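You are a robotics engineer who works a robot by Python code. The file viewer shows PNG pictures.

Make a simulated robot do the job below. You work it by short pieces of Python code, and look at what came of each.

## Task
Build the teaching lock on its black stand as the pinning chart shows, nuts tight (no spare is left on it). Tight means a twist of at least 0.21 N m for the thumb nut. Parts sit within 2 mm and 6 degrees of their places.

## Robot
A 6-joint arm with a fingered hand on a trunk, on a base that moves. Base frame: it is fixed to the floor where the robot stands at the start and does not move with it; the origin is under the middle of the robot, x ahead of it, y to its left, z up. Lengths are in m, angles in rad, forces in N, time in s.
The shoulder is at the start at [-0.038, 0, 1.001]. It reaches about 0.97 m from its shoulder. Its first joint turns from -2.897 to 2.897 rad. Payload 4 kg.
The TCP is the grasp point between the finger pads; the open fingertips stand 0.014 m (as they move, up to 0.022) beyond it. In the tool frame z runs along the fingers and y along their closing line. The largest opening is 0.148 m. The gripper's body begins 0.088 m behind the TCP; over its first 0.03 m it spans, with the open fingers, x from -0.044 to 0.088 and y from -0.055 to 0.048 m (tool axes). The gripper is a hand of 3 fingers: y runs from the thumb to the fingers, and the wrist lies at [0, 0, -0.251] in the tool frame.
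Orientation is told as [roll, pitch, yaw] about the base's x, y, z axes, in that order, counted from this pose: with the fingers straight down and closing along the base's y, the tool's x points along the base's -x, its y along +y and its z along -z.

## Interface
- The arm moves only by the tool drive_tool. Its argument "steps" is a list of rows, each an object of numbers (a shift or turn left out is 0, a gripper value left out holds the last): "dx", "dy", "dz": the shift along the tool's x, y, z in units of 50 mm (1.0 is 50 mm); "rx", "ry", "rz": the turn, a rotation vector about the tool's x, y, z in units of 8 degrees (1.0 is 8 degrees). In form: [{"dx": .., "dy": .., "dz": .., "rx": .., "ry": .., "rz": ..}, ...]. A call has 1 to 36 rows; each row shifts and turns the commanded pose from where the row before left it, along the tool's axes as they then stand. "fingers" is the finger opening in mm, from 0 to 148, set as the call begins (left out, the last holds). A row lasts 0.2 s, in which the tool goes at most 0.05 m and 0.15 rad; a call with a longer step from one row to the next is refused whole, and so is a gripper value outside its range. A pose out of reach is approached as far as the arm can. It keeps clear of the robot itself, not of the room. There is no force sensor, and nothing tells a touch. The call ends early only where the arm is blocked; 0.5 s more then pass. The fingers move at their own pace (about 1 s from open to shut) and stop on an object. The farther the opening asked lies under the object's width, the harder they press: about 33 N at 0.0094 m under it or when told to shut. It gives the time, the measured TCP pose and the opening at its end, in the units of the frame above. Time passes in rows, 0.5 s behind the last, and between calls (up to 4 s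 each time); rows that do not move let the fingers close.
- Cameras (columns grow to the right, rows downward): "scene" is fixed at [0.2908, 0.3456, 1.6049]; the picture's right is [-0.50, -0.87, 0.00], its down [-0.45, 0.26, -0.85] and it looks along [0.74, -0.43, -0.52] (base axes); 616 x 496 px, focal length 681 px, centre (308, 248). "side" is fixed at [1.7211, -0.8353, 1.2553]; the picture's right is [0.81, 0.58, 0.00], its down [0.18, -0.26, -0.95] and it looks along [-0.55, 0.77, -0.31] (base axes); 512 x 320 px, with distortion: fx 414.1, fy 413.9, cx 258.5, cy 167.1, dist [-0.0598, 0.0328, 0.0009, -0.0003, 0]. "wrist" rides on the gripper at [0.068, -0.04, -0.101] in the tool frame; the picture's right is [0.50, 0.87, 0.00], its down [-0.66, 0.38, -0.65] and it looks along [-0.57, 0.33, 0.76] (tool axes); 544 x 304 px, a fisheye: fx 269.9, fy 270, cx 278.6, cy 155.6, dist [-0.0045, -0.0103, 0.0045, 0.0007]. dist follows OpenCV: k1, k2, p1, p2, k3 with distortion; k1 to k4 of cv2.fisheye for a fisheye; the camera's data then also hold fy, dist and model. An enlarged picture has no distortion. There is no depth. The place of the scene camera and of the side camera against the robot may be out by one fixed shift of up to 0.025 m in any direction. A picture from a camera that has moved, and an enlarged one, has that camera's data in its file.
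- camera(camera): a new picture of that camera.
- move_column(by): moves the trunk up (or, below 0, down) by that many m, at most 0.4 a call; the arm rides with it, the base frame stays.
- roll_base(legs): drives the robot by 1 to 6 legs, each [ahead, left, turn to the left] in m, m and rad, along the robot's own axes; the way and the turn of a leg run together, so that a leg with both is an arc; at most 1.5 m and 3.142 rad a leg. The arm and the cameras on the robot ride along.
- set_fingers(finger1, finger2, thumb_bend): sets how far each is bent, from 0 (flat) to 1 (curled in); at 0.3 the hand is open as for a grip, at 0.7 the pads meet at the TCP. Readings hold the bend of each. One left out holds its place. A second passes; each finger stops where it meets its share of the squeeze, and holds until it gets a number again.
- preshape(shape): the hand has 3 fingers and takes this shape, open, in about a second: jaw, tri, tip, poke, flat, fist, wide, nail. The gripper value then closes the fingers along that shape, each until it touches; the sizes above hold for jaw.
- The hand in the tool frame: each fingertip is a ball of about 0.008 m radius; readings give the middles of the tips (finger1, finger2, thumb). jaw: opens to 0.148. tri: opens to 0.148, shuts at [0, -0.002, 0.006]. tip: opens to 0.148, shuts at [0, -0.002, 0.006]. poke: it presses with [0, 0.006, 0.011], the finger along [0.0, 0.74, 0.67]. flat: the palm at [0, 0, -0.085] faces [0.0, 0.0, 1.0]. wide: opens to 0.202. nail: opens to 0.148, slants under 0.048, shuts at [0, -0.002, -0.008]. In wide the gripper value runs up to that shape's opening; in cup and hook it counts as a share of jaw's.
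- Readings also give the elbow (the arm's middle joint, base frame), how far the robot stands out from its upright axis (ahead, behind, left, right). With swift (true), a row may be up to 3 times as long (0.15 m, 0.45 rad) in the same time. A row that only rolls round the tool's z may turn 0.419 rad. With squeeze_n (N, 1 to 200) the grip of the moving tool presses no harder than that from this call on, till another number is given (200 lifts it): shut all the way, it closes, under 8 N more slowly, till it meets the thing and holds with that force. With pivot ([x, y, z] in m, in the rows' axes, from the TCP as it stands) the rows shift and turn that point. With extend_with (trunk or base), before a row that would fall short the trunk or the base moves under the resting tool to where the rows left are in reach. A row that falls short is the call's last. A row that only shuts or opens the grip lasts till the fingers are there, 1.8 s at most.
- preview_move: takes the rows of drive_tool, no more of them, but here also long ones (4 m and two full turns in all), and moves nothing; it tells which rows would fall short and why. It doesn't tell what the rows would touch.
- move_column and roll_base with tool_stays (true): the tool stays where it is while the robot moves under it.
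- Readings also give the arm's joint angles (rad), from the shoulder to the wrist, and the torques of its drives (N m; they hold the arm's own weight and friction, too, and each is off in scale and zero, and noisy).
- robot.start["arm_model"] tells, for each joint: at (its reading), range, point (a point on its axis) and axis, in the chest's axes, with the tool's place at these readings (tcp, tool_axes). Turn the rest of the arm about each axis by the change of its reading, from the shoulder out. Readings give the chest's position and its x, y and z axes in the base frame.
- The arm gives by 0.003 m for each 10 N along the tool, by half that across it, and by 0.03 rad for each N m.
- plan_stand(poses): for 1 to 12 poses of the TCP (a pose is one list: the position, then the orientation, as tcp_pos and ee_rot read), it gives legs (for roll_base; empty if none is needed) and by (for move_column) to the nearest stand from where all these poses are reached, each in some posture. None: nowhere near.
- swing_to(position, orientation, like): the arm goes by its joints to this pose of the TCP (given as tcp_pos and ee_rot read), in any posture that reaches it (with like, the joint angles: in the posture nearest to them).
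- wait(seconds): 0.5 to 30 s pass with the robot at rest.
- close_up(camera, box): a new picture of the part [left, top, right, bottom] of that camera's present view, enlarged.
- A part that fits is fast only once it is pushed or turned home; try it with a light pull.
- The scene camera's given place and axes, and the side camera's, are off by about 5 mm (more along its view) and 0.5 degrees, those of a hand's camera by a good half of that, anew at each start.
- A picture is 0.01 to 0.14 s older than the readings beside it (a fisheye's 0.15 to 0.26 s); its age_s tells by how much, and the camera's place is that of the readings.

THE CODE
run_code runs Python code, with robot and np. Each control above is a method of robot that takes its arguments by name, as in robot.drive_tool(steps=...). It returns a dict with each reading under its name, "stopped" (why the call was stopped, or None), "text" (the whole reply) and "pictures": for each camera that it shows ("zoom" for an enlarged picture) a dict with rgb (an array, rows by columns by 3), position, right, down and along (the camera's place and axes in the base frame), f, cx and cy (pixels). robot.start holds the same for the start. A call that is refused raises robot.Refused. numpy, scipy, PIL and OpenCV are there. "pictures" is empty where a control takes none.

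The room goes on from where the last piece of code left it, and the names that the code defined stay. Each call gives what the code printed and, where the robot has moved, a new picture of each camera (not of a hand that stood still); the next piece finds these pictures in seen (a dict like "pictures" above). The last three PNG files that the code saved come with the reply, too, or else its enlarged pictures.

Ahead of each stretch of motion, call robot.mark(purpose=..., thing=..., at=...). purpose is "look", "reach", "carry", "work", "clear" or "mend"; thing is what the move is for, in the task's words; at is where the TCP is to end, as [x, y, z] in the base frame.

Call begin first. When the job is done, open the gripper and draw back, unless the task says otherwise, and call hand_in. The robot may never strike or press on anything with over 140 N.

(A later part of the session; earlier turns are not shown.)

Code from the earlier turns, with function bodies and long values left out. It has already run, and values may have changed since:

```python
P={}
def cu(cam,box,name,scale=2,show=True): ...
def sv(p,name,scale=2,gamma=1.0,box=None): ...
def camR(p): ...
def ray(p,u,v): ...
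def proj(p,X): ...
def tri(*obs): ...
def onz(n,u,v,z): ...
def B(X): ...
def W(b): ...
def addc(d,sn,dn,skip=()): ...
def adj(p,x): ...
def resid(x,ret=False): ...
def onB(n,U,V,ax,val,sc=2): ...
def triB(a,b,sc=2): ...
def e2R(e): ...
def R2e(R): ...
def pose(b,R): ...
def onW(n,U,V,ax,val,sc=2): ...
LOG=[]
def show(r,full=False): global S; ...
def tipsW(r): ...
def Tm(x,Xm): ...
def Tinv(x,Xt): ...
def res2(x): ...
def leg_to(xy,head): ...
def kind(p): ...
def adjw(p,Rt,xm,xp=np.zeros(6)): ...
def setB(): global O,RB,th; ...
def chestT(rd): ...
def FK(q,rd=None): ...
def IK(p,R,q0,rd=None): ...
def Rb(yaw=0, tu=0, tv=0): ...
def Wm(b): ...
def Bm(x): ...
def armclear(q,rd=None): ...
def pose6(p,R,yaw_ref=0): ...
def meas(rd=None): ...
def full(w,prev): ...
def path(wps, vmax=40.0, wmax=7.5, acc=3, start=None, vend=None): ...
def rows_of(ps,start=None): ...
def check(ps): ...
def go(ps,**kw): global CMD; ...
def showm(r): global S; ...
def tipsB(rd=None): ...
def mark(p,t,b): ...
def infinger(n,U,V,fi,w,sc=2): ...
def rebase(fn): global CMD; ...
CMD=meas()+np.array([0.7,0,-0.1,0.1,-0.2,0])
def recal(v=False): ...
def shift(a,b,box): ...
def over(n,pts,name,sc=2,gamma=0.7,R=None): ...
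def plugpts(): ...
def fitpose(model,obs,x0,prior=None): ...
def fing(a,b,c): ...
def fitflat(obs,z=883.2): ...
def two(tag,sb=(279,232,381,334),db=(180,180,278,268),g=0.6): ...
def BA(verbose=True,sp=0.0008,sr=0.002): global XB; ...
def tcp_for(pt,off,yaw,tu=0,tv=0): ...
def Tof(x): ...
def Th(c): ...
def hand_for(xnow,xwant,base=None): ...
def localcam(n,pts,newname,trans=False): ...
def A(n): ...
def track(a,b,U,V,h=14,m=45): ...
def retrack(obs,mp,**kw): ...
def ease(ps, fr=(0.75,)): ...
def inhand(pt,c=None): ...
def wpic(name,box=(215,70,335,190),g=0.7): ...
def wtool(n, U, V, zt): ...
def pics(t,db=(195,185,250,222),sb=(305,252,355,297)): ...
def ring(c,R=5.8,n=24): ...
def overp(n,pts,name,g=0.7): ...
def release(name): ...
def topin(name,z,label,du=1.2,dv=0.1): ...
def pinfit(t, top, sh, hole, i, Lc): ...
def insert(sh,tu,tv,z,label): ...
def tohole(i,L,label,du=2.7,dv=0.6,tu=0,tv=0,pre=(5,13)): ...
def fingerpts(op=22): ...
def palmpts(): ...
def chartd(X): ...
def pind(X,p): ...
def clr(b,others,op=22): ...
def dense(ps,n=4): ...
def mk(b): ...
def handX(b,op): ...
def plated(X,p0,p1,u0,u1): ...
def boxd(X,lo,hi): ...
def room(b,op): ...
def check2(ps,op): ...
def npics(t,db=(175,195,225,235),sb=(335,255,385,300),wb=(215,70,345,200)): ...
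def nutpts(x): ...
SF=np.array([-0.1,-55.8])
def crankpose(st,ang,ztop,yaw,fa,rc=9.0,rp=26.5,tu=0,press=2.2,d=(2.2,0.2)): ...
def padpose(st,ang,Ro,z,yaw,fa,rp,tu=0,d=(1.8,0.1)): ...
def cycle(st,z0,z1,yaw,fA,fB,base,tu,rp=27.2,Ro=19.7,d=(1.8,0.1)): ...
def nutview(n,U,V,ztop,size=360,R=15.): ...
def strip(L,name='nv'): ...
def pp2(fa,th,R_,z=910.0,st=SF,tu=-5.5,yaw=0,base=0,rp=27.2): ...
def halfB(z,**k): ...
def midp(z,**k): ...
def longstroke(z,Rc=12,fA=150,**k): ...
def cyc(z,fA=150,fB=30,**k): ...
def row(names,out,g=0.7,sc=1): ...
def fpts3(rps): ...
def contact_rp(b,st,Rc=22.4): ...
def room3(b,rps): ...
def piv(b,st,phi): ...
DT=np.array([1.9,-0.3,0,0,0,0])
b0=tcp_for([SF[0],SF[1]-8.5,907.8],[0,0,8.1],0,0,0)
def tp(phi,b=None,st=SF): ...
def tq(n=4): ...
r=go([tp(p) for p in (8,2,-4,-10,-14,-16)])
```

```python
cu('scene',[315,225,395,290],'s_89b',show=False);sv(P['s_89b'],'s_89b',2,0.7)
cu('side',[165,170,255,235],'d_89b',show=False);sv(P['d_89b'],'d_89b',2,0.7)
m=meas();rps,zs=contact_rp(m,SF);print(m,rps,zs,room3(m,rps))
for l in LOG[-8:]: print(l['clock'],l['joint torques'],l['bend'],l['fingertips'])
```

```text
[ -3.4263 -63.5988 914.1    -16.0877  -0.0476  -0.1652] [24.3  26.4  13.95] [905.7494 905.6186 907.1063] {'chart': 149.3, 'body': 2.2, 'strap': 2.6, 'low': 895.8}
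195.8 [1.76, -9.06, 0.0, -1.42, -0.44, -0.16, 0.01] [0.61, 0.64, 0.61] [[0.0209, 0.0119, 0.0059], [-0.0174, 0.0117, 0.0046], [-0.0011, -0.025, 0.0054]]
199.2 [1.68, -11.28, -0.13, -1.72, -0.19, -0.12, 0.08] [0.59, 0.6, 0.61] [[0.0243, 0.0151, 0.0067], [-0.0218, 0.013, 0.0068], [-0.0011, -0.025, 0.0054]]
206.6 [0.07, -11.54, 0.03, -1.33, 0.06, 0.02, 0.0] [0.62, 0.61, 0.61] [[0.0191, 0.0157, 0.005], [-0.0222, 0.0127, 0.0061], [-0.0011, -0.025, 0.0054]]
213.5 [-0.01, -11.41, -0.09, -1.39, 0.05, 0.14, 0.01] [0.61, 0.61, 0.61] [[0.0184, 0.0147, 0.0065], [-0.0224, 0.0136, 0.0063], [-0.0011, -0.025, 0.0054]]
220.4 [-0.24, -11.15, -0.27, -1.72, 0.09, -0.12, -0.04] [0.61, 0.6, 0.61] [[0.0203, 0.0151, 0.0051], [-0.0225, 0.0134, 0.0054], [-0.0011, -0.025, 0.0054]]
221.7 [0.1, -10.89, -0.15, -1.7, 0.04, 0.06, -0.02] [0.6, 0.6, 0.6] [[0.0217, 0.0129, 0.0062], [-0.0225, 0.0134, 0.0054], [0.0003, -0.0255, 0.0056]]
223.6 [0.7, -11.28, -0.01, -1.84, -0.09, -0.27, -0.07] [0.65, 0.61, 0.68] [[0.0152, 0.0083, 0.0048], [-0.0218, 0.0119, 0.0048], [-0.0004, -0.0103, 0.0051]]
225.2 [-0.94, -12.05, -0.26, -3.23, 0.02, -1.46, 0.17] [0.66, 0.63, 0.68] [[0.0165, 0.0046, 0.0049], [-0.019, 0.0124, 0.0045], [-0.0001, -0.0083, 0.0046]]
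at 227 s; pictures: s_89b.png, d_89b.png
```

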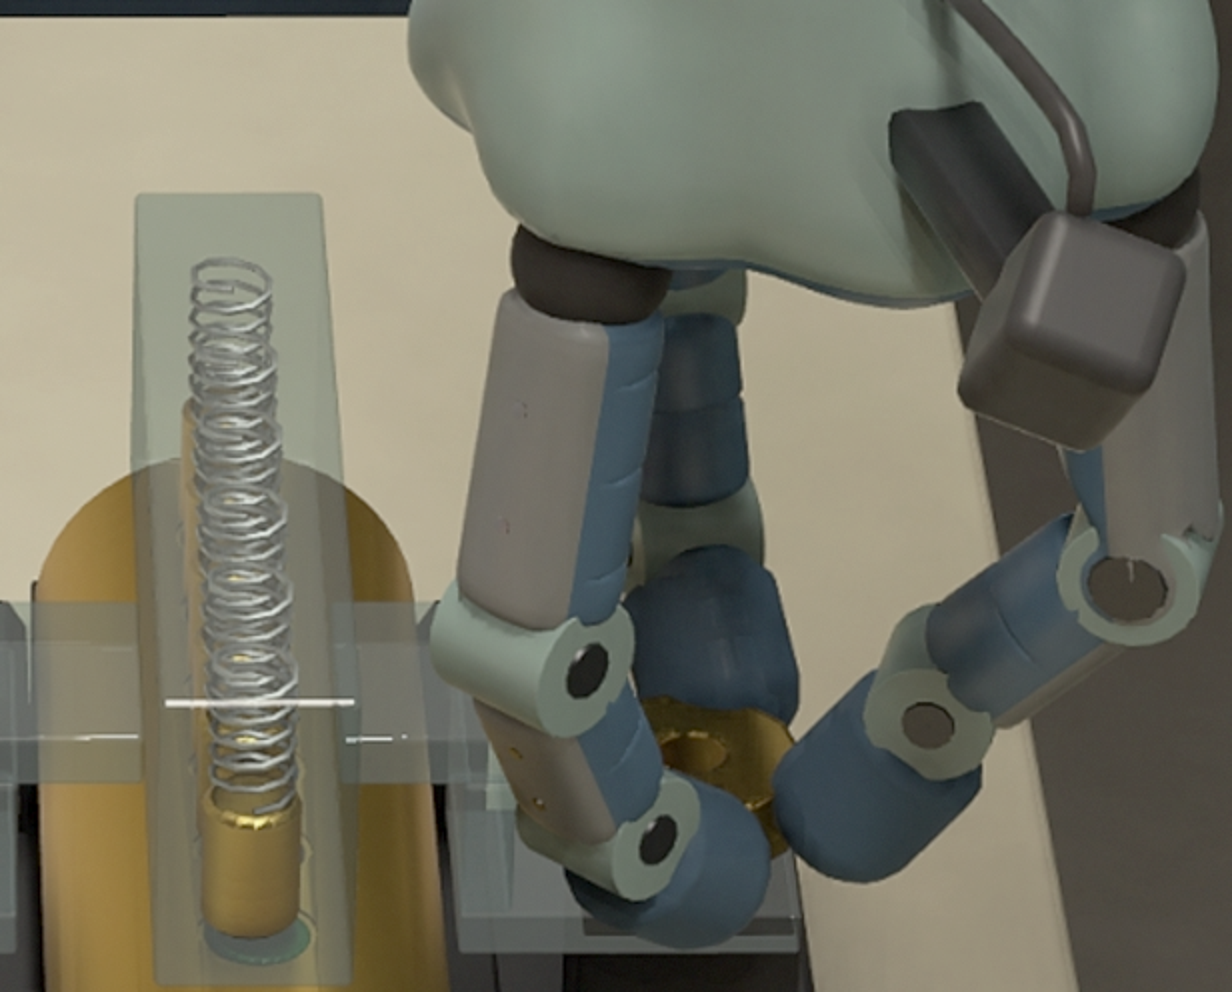

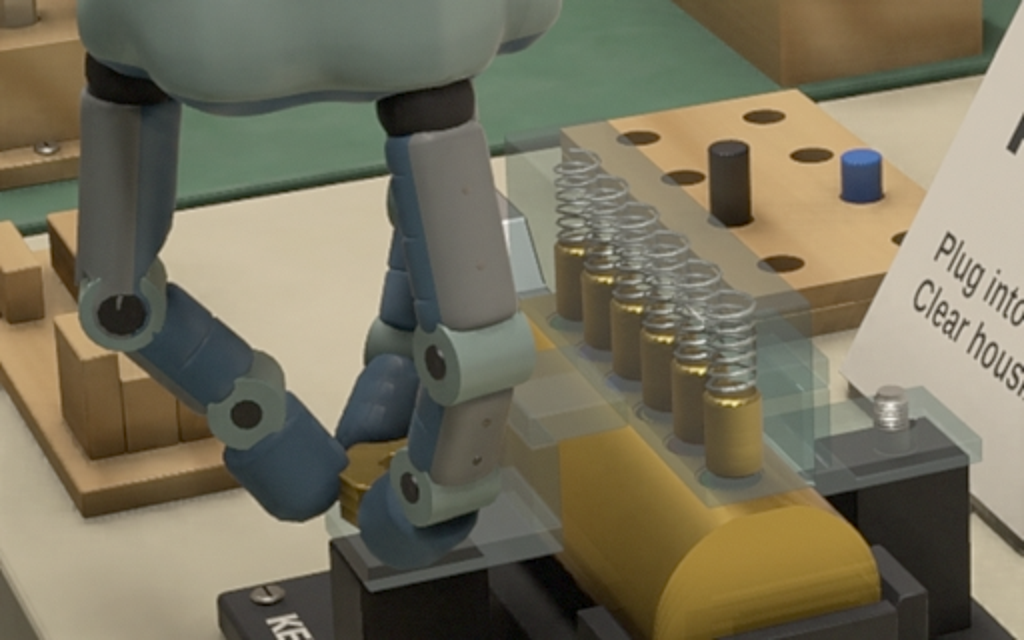

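```python
mark('work','front thumb nut',tp(-25))
r=go([tp(p) for p in (-16,-16,-19,-22,-24,-25)],fingers=0,squeeze_n=33)
print(r['fingertips'],tipsB())
T=tq(3)
wpic('w90',box=(215,70,345,200))
cu('scene',[315,225,395,290],'s_90b',show=False);sv(P['s_90b'],'s_90b',2,0.7)
```

```text
t 228.4 stop None  at [ -5.2 -64.9 913.8 -24.5  -0.1  -0.1] err [-3.4 -1.1 -2.1  0.5 -0.1 -0.1] open 0.0176 bend [0.67, 0.64, 0.69] q [-0.349, 0.333, 0.0, 2.534, -0.126, 0.209, 0.883] tq [1.44, -13.07, 0.04, -3.66, 0.04, -1.42, 0.24]
[[0.0154, 0.0046, 0.0034], [-0.0187, 0.0091, 0.0046], [0.0, -0.0059, 0.0035]] [[-17.3 -54.4 910.4]
 [ 15.6 -64.4 909.2]
 [ -7.6 -70.3 910.3]]
J7 [0.26 0.25 0.25] mean [  1.03 -12.97  -0.09  -3.45   0.01  -1.34   0.25]
at 230 s; pictures: scene, wrist, side, w90.png, s_90b.png
```

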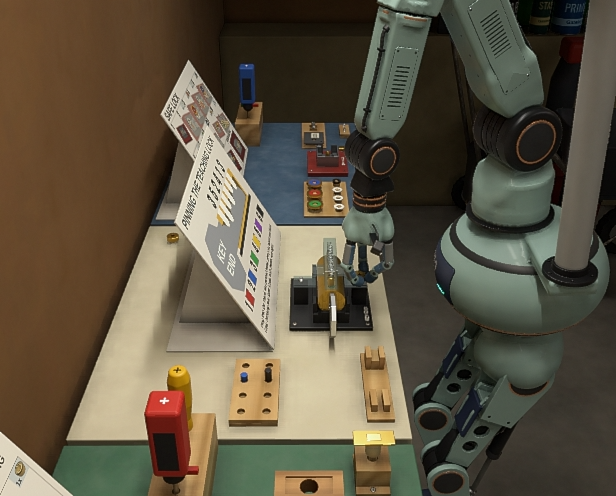

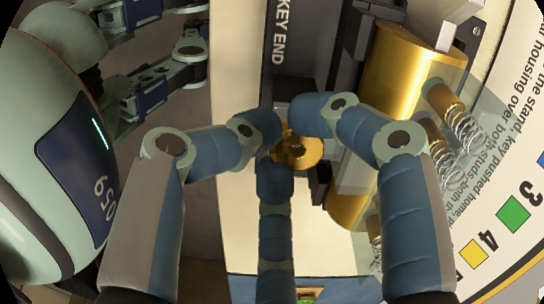

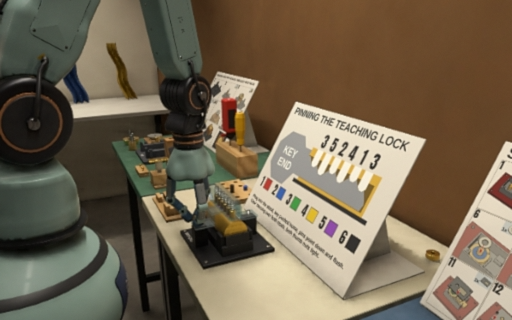

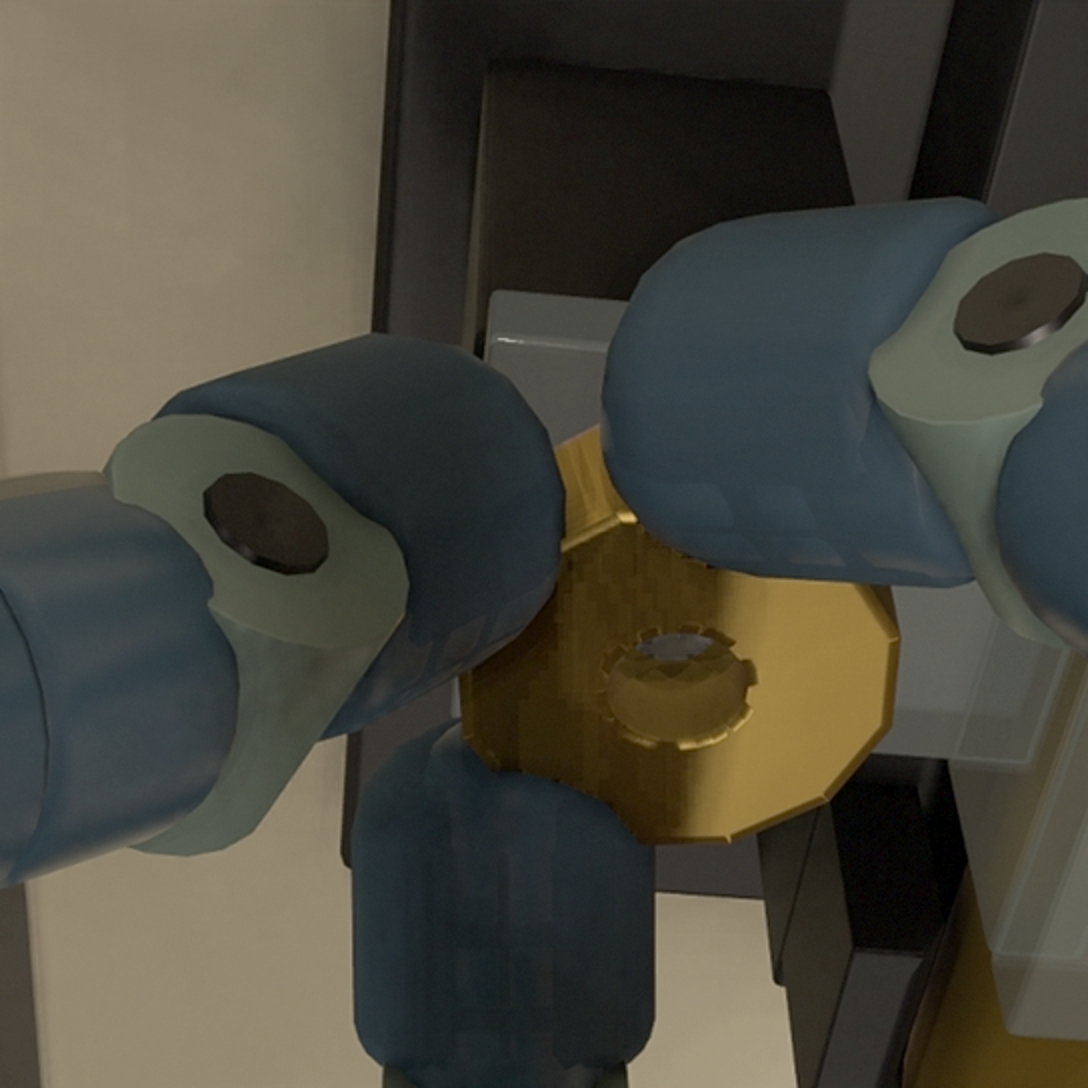

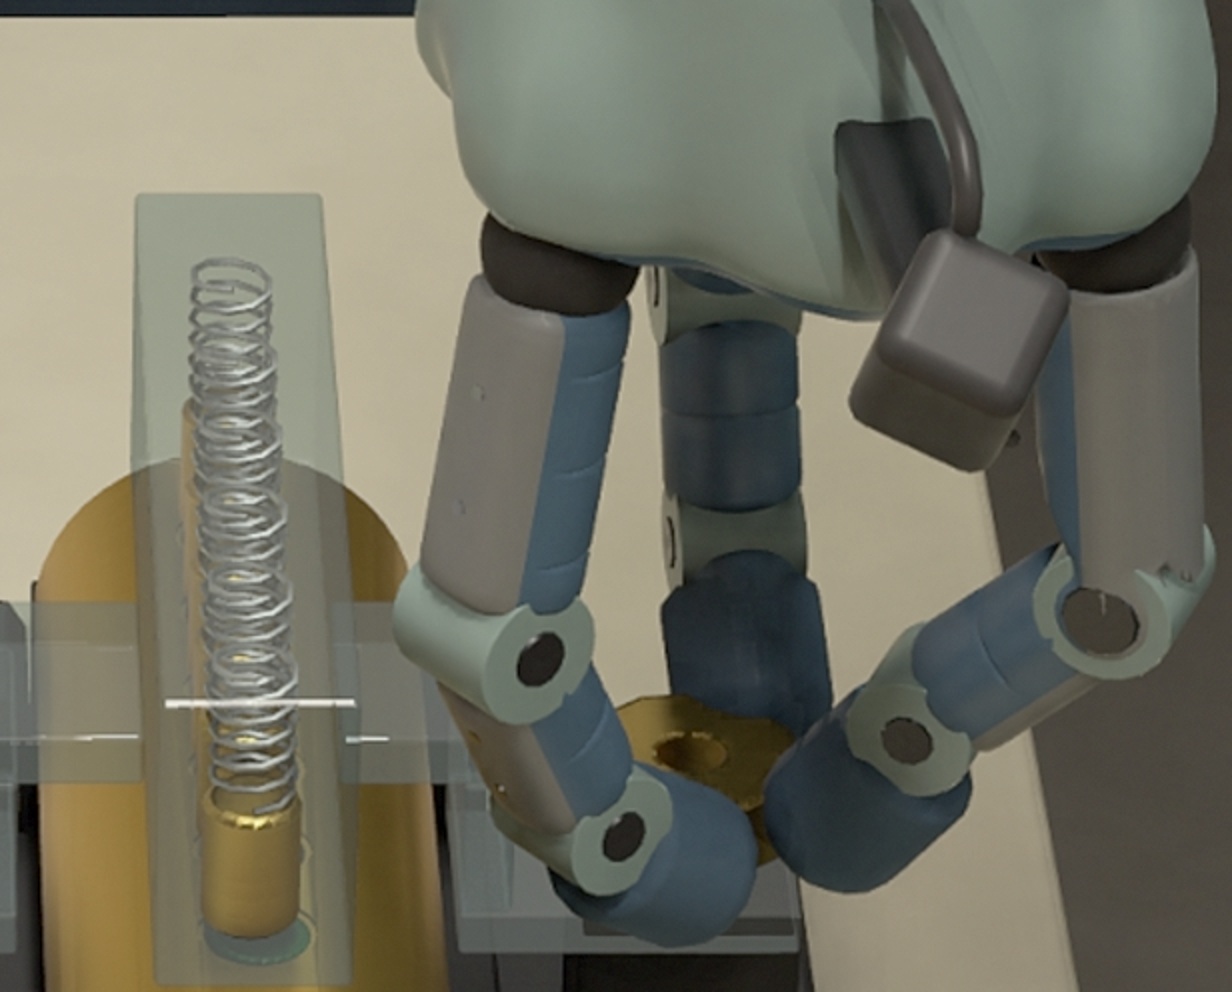

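```python
b0=tcp_for([SF[0],SF[1]-8,906.0],[0,0,8.1],0,0,0)
mark('work','front thumb nut',tp(-22))
a=CMD.copy()
r=go([piv(a-DT,SF,4)+DT,piv(a-DT,SF,11)+DT],fingers=0,squeeze_n=3)
r=go(ease(path([tp(12)],vmax=6,wmax=9,acc=2)),fingers=35,squeeze_n=200)
r=go([CMD.copy()],fingers=0,squeeze_n=33)
print(r['fingertips'],tipsB())
npics('91')
```

```text
t 230.8 stop None  at [ -4.5 -64.7 915.8 -14.1   0.1   0. ] err [-4.3 -0.3 -0.1 -0.1  0.1  0. ] open 0.0191 bend [0.65, 0.63, 0.68] q [-0.346, 0.33, 0.0, 2.538, -0.131, 0.204, 0.705] tq [0.87, -11.48, -0.07, -2.67, -0.26, -0.78, 0.05]
t 232.2 stop None  at [  0.  -63.2 914.1  12.    0.   -0.1] err [-3.4  0.7  0.   0.   0.  -0.1] open 0.0363 bend [0.6, 0.6, 0.6] q [-0.332, 0.332, 0.0, 2.538, -0.119, 0.201, 0.223] tq [-0.87, -9.98, -0.13, -1.43, 0.02, 0.02, 0.05]
t 233.7 stop None  at [ -0.8 -64.  914.5  12.   -0.1  -0.1] err [-4.2 -0.1  0.4  0.  -0.1 -0.1] open 0.0181 bend [0.69, 0.61, 0.68] q [-0.332, 0.333, 0.0, 2.539, -0.12, 0.201, 0.227] tq [0.37, -11.85, 0.15, -3.08, -0.14, -1.35, 0.0]
[[0.0134, 0.0022, 0.0024], [-0.0214, 0.0116, 0.0045], [0.0002, -0.0087, 0.0038]] [[-14.3 -64.7 912.1]
 [ 17.8 -48.2 910. ]
 [  0.9 -72.6 910.7]]
at 234 s; pictures: scene, wrist, side, w91.png, d_91.png, s_91.png
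```

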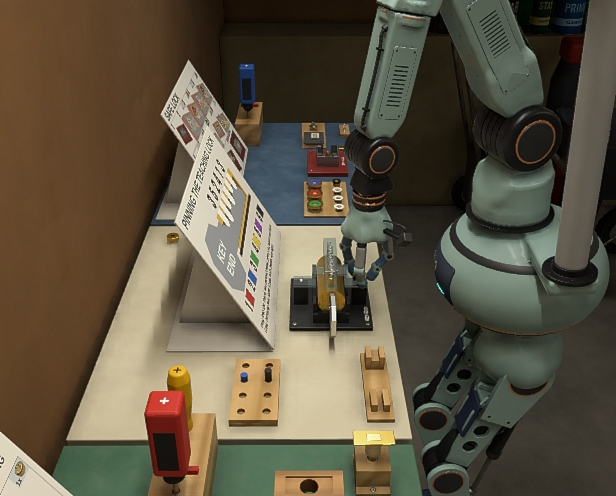

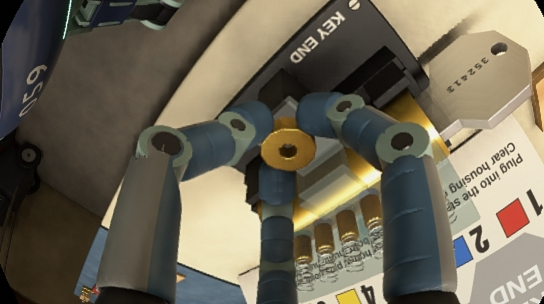

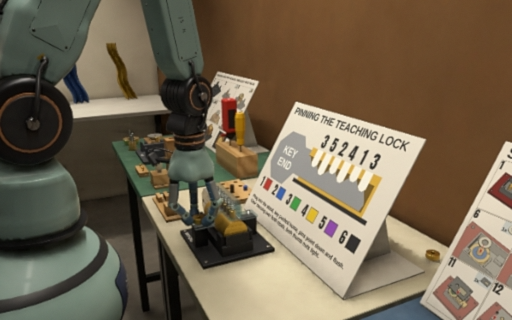

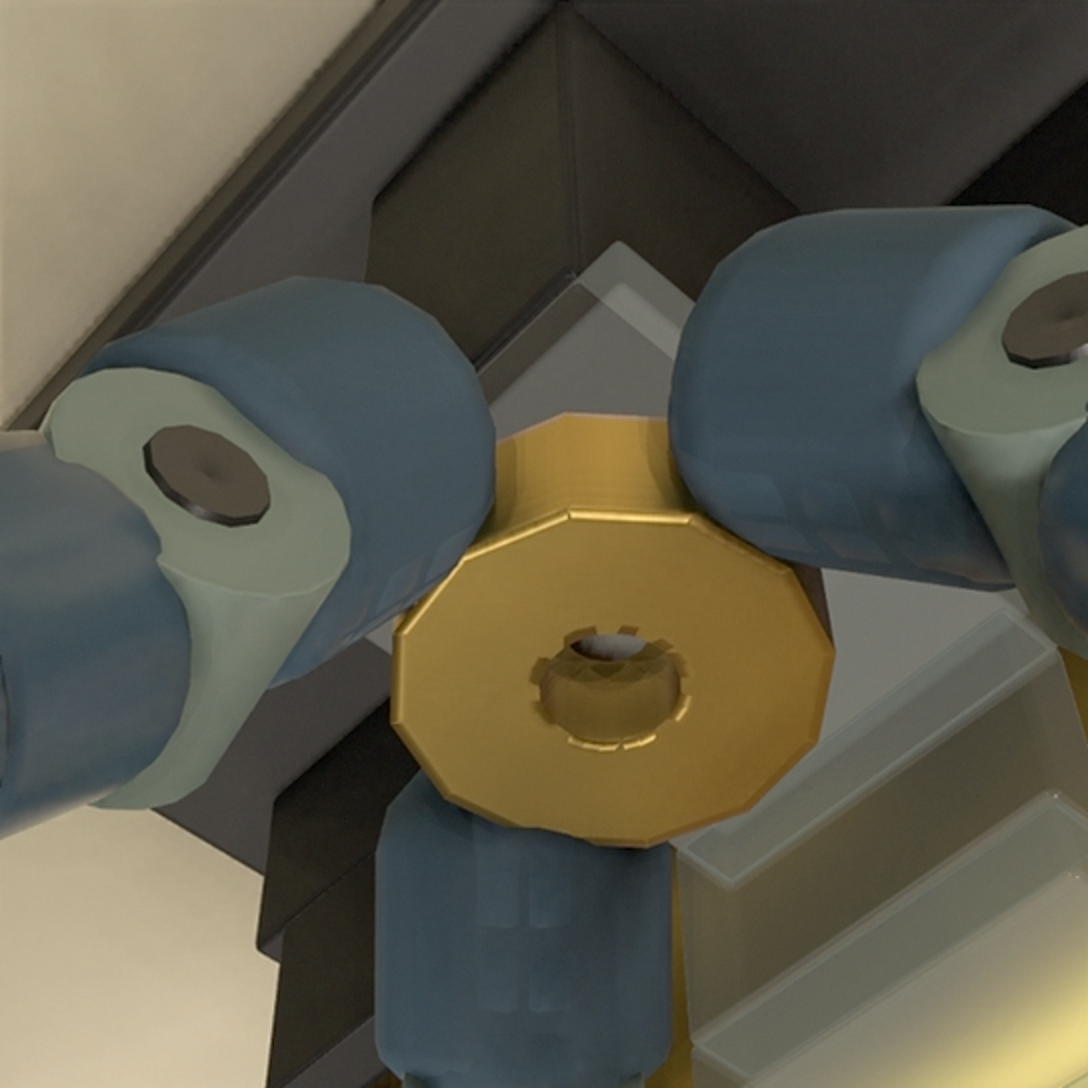

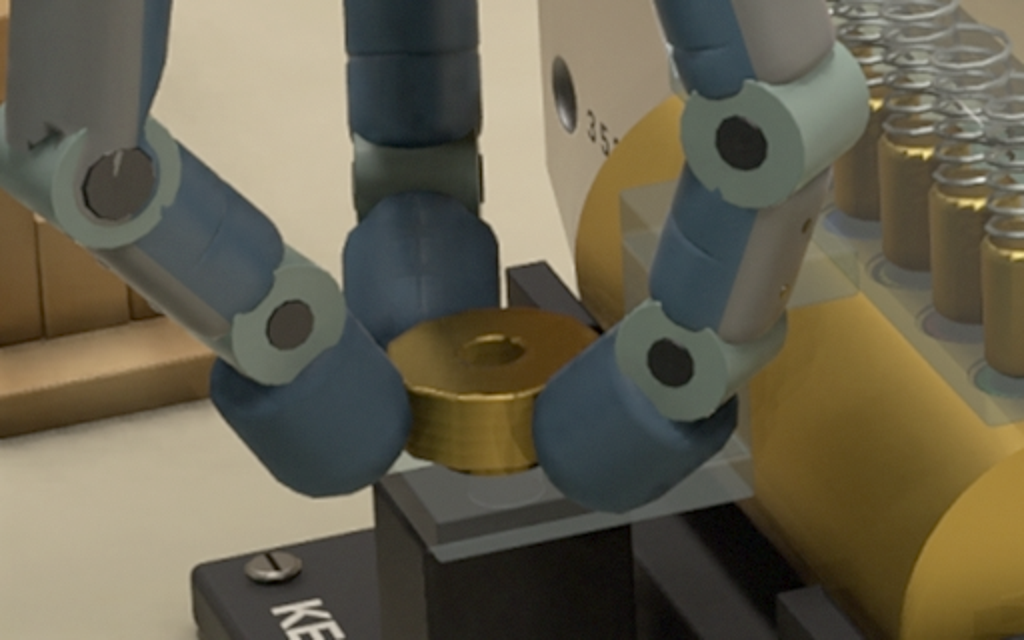

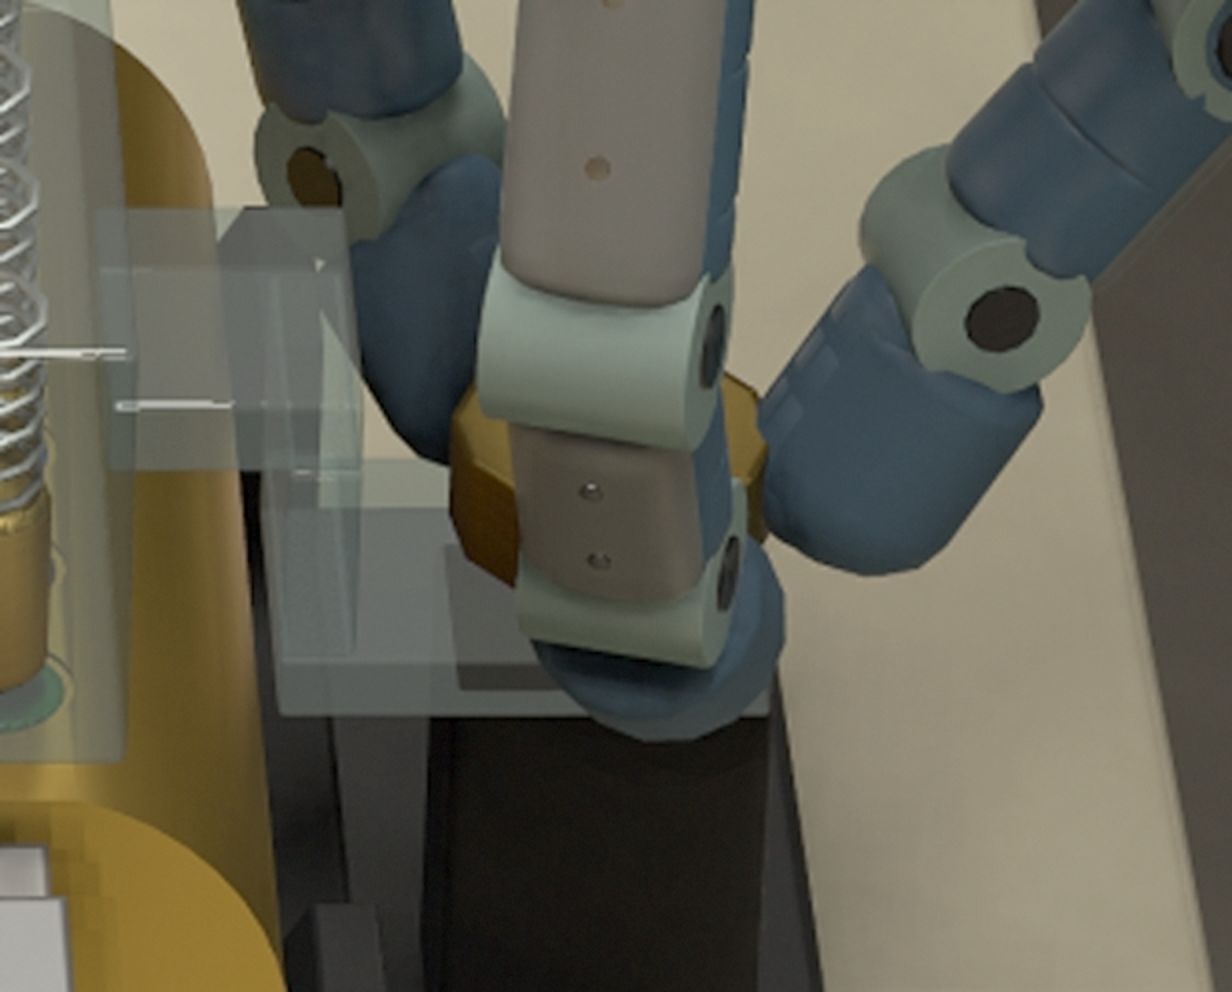

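```python
npics('92')
```

```text
at 234 s; pictures: w92.png, d_92.png, s_92.png
```

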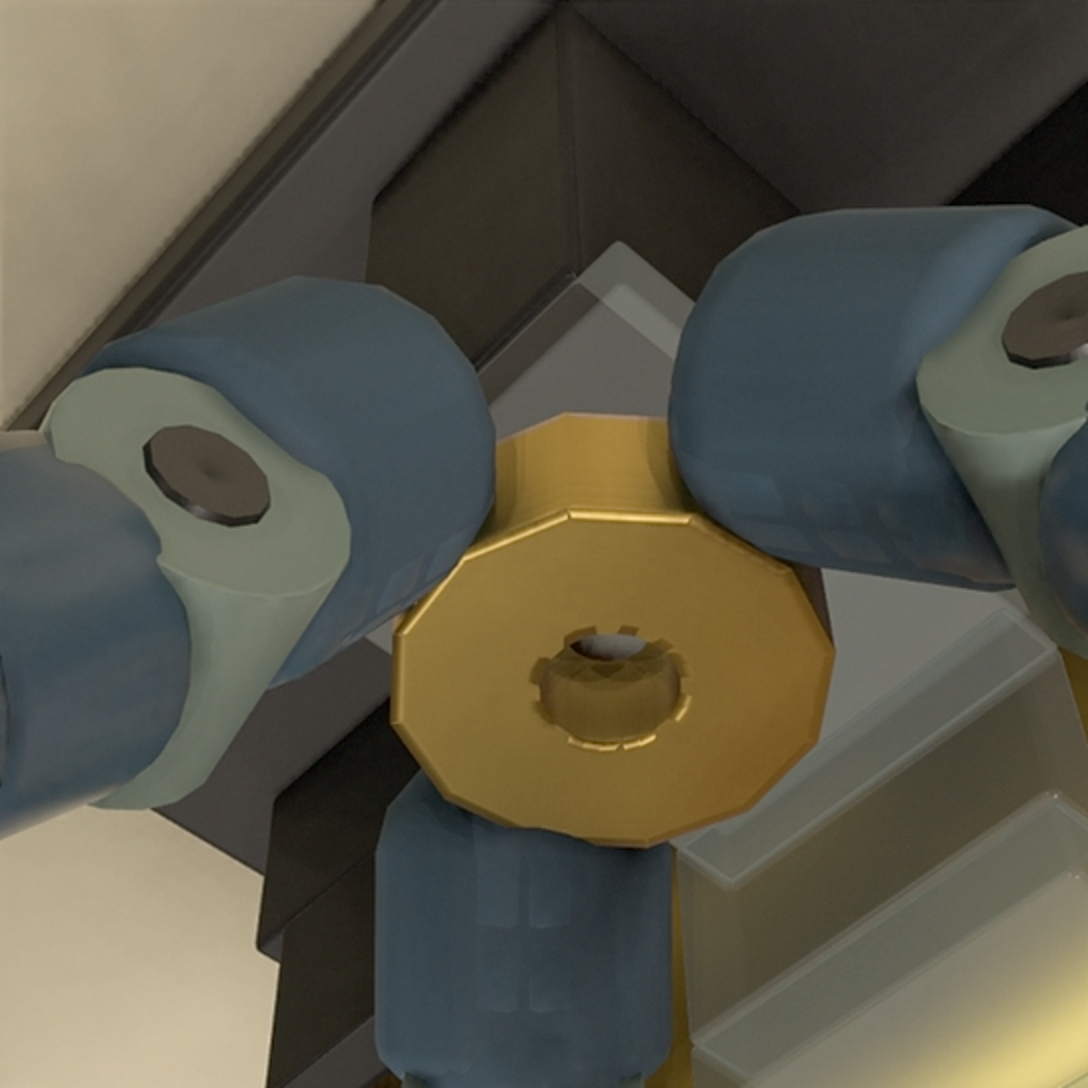

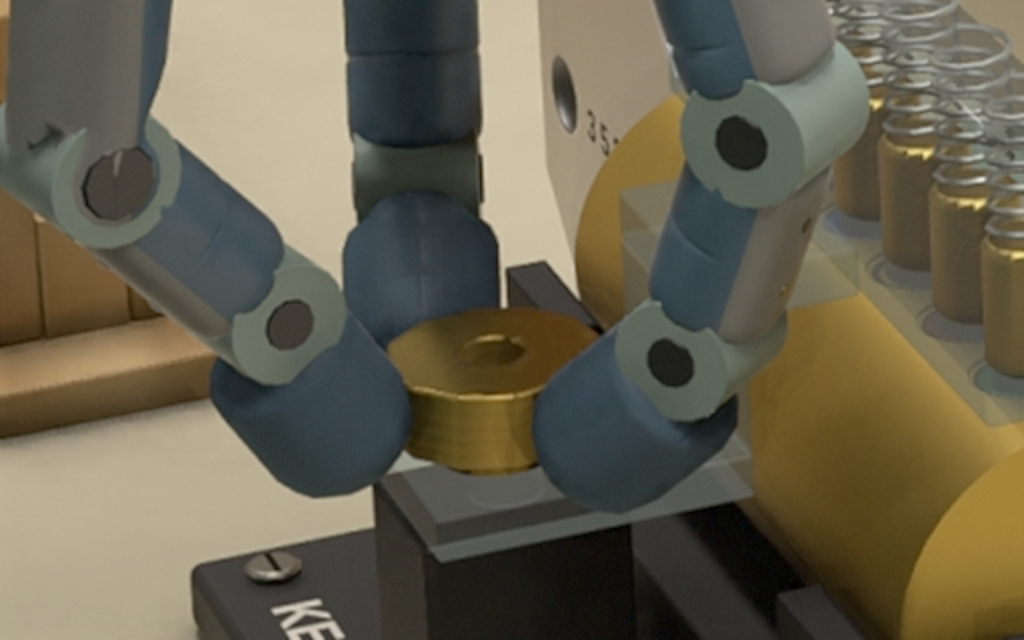

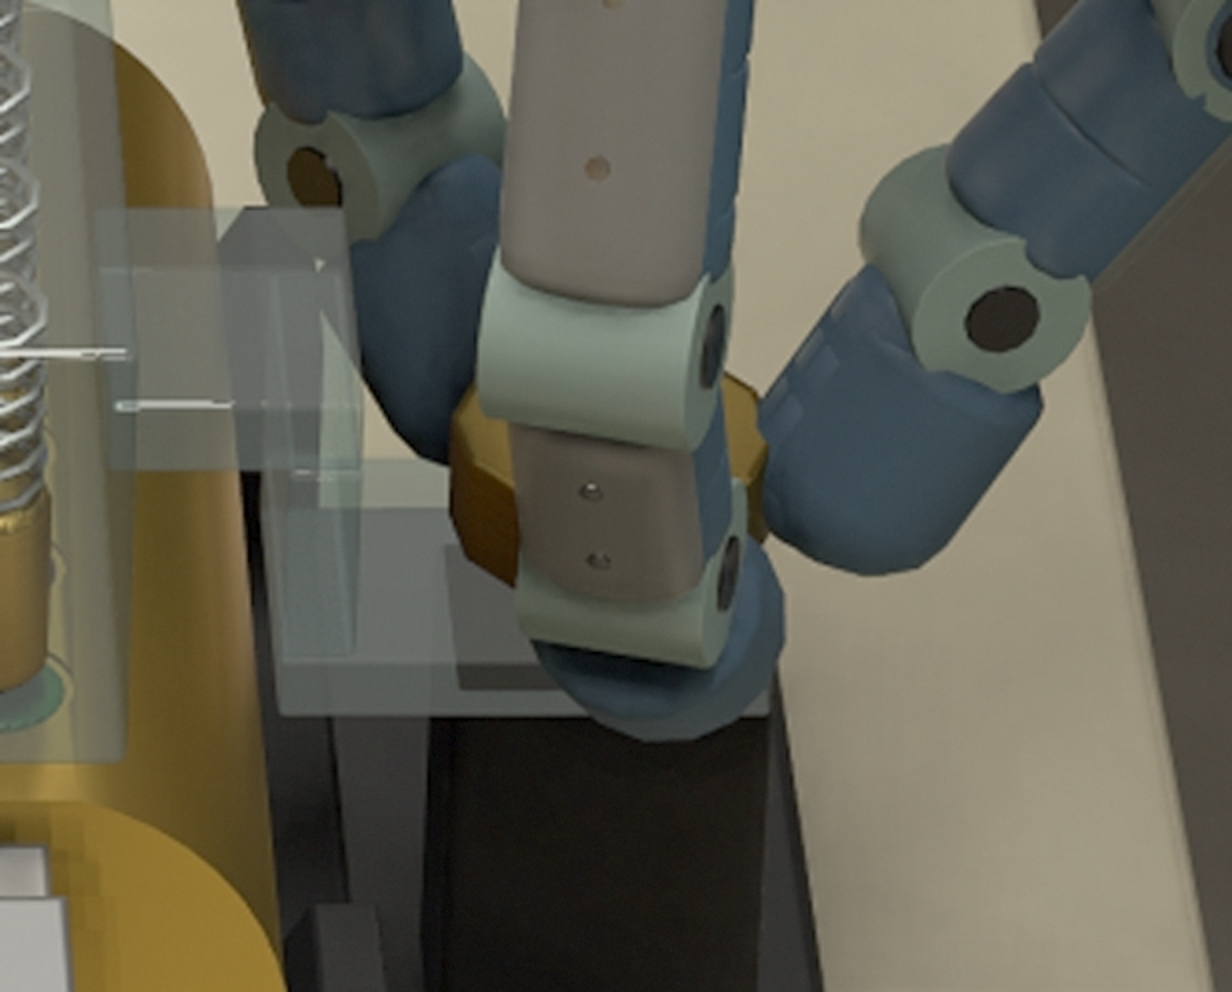

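```python
r=go([tp(p) for p in (9,3,-3,-9,-14,-16)])
print(r['fingertips'],tipsB())
T=tq(2)
wpic('w93',box=(215,70,345,200))
cu('scene',[315,225,395,290],'s_93b',show=False);sv(P['s_93b'],'s_93b',2,0.7)
```

```text
t 235.4 stop None  at [ -5.3 -70.  913.3 -15.9  -0.1  -0.3] err [-4.9 -6.2 -0.8  0.1 -0.1 -0.3] open 0.0121 bend [0.73, 0.73, 0.69] q [-0.351, 0.335, 0.0, 2.543, -0.143, 0.202, 0.754] tq [3.3, -14.09, -0.16, -6.52, -0.4, -4.27, 0.01]
[[0.0069, -0.0025, -0.0006], [-0.0076, -0.0025, -0.0017], [0.0007, -0.0039, 0.0018]] [[-12.7 -70.5 913.9]
 [  1.3 -74.4 915. ]
 [ -7.1 -73.5 911.5]]
J7 [-0.03 -0.05] mean [ 2.6  -9.78 -0.06 -4.17 -0.32 -2.81 -0.04]
at 236 s; pictures: scene, wrist, side, w93.png, s_93b.png
```

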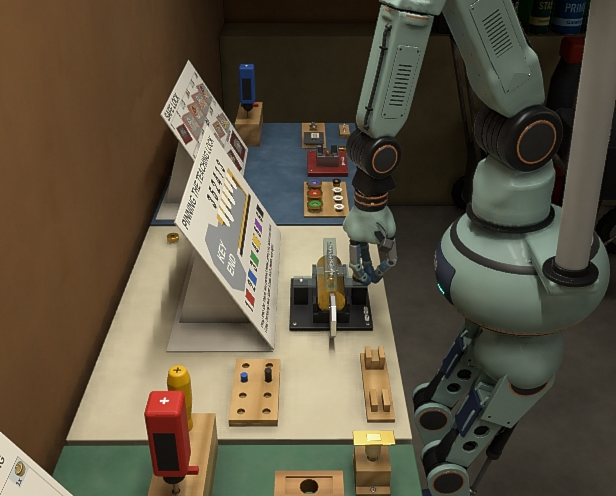

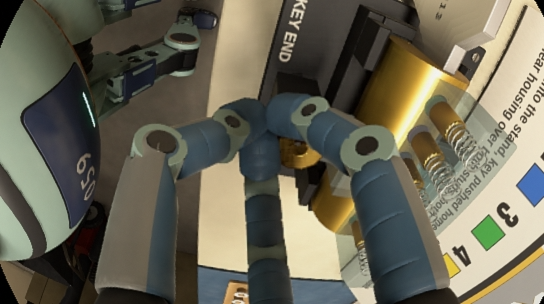

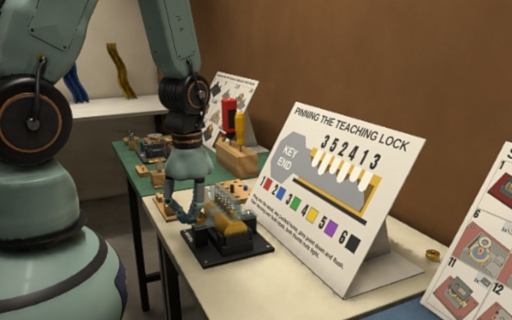

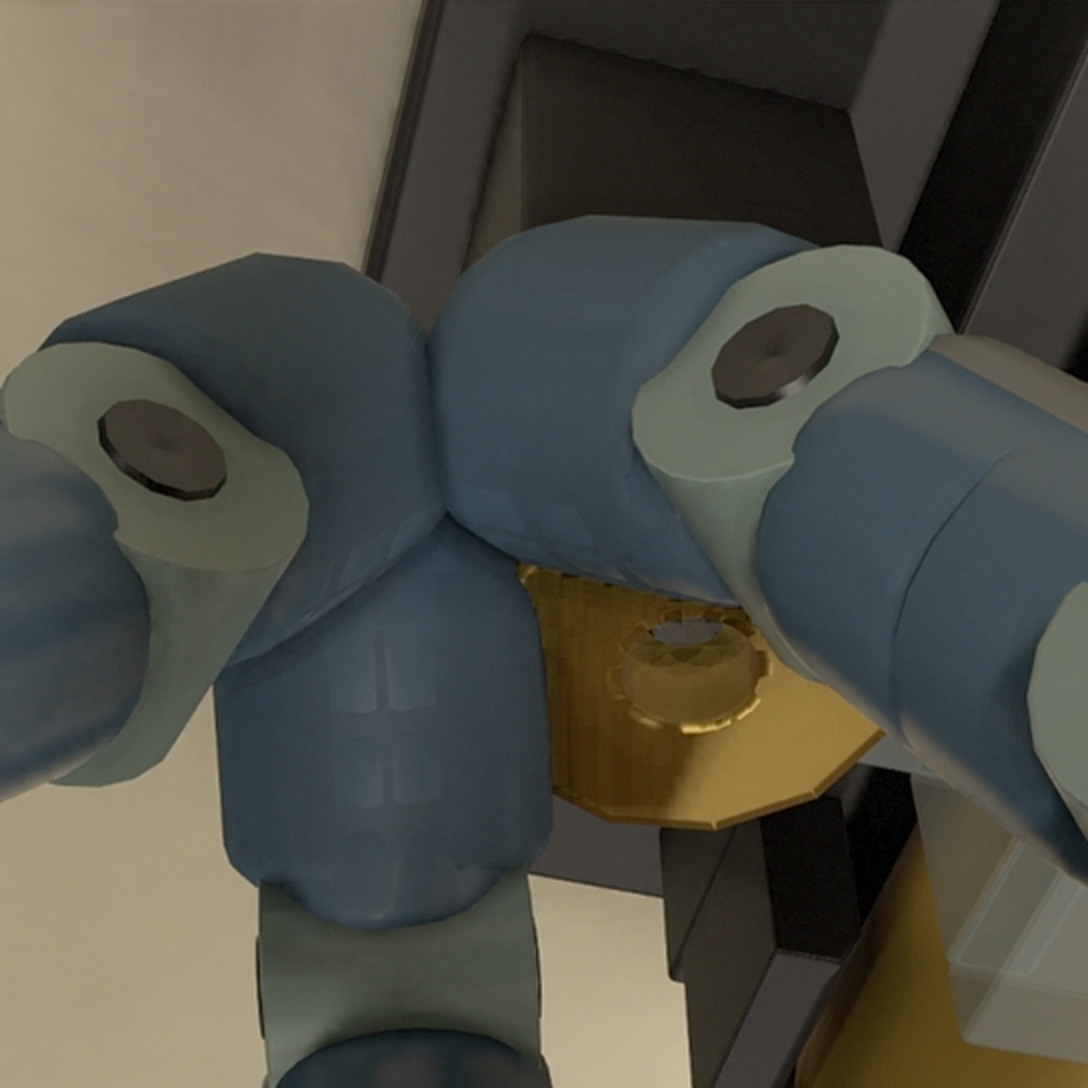

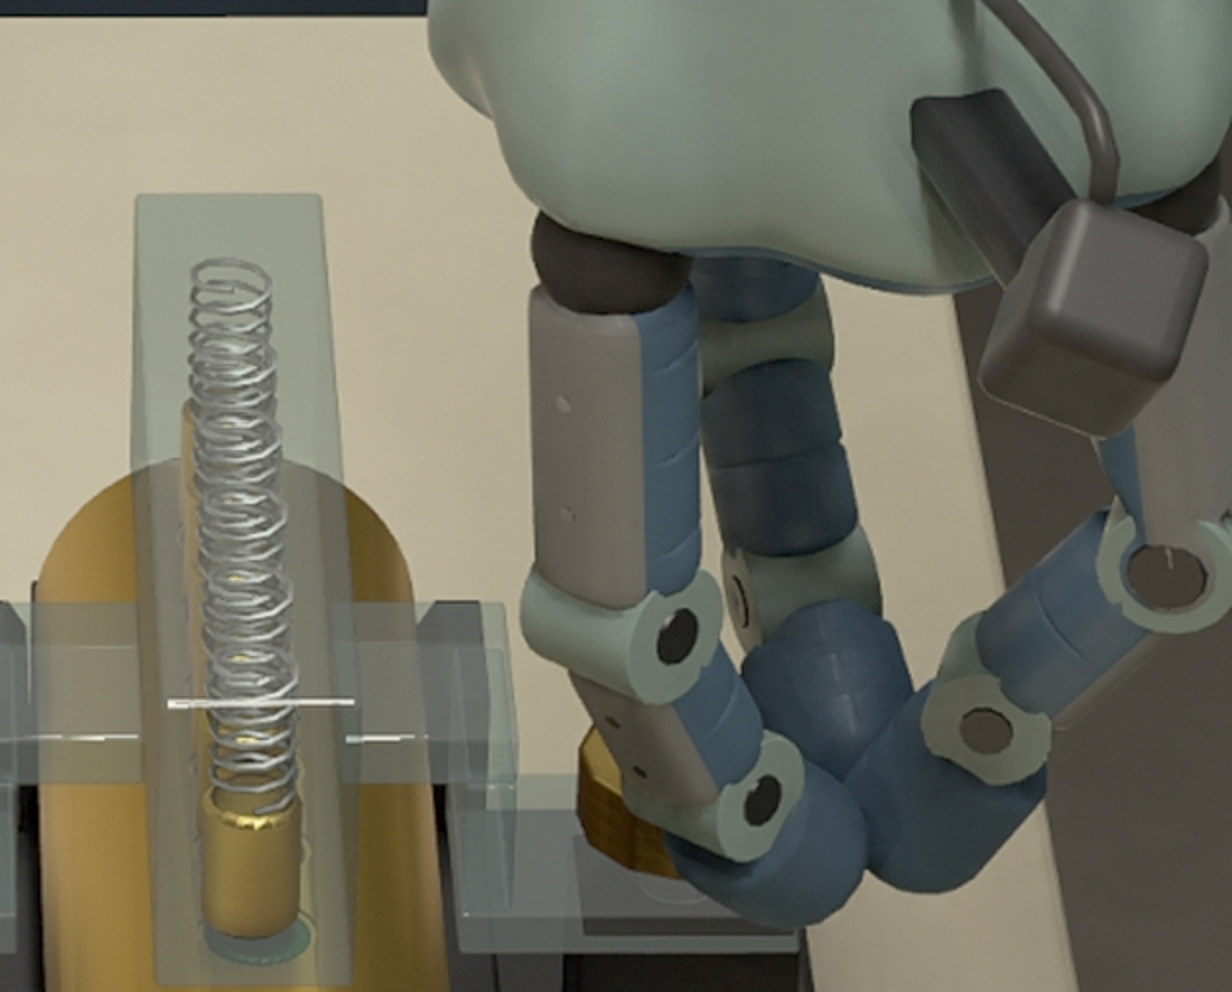

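```python
def nang(n,c,vs,z=911):
    c0=onB(n,*c,2,z);a=np.array([np.degrees(np.arctan2(*(onB(n,*v,2,z)-c0)[[1,0]])) for v in vs]);print(n,c0,np.round(a),np.round(a%30,1))
nang('w90',(678,688),[(900,637),(891,727),(829,798),(731,841),(463,735),(618,515)])
nang('w91',(611,688),[(569,513),(697,514),(833,655),(817,740),(750,809),(650,847),(447,797),(392,721),(396,634),(458,557)])
nang('w93',(690,674),[(612,821),(714,828),(818,795),(882,732)])
strip([('w87',576,634,911),('w90',678,688,911),('w91',611,688,911),('w93',690,674,911)])
print(wtool('w91',611,688,2.5),wtool('w88',614,672,3.5),wtool('w90',678,688,3.5))
```

```text
w90 [ -0.4 -56.2 911. ] [ 113.   83.   53.   23.  -68. -157.] [23.  22.5 23.3 22.7 21.8 23.2]
w91 [ -1.1 -56.1 911. ] [-126. -157.  143.  114.   84.   54.   -6.  -36.  -66.  -95.] [24.2 22.7 23.  23.7 24.2 24.  23.8 23.5 24.1 24.9]
w93 [  1.  -56.7 911. ] [-5. 24. 55. 83.] [24.5 24.1 25.3 23.2]
[array([ -0.8, -57. , 911. ]), array([ -0.4, -56.2, 911. ]), array([ -1.1, -56.1, 911. ]), array([  1. , -56.7, 911. ])]
[-0.67  7.39  2.5 ] [-2.94  7.12  3.5 ] [-1.21 10.25  3.5 ]
at 236 s; pictures: nv.png
```

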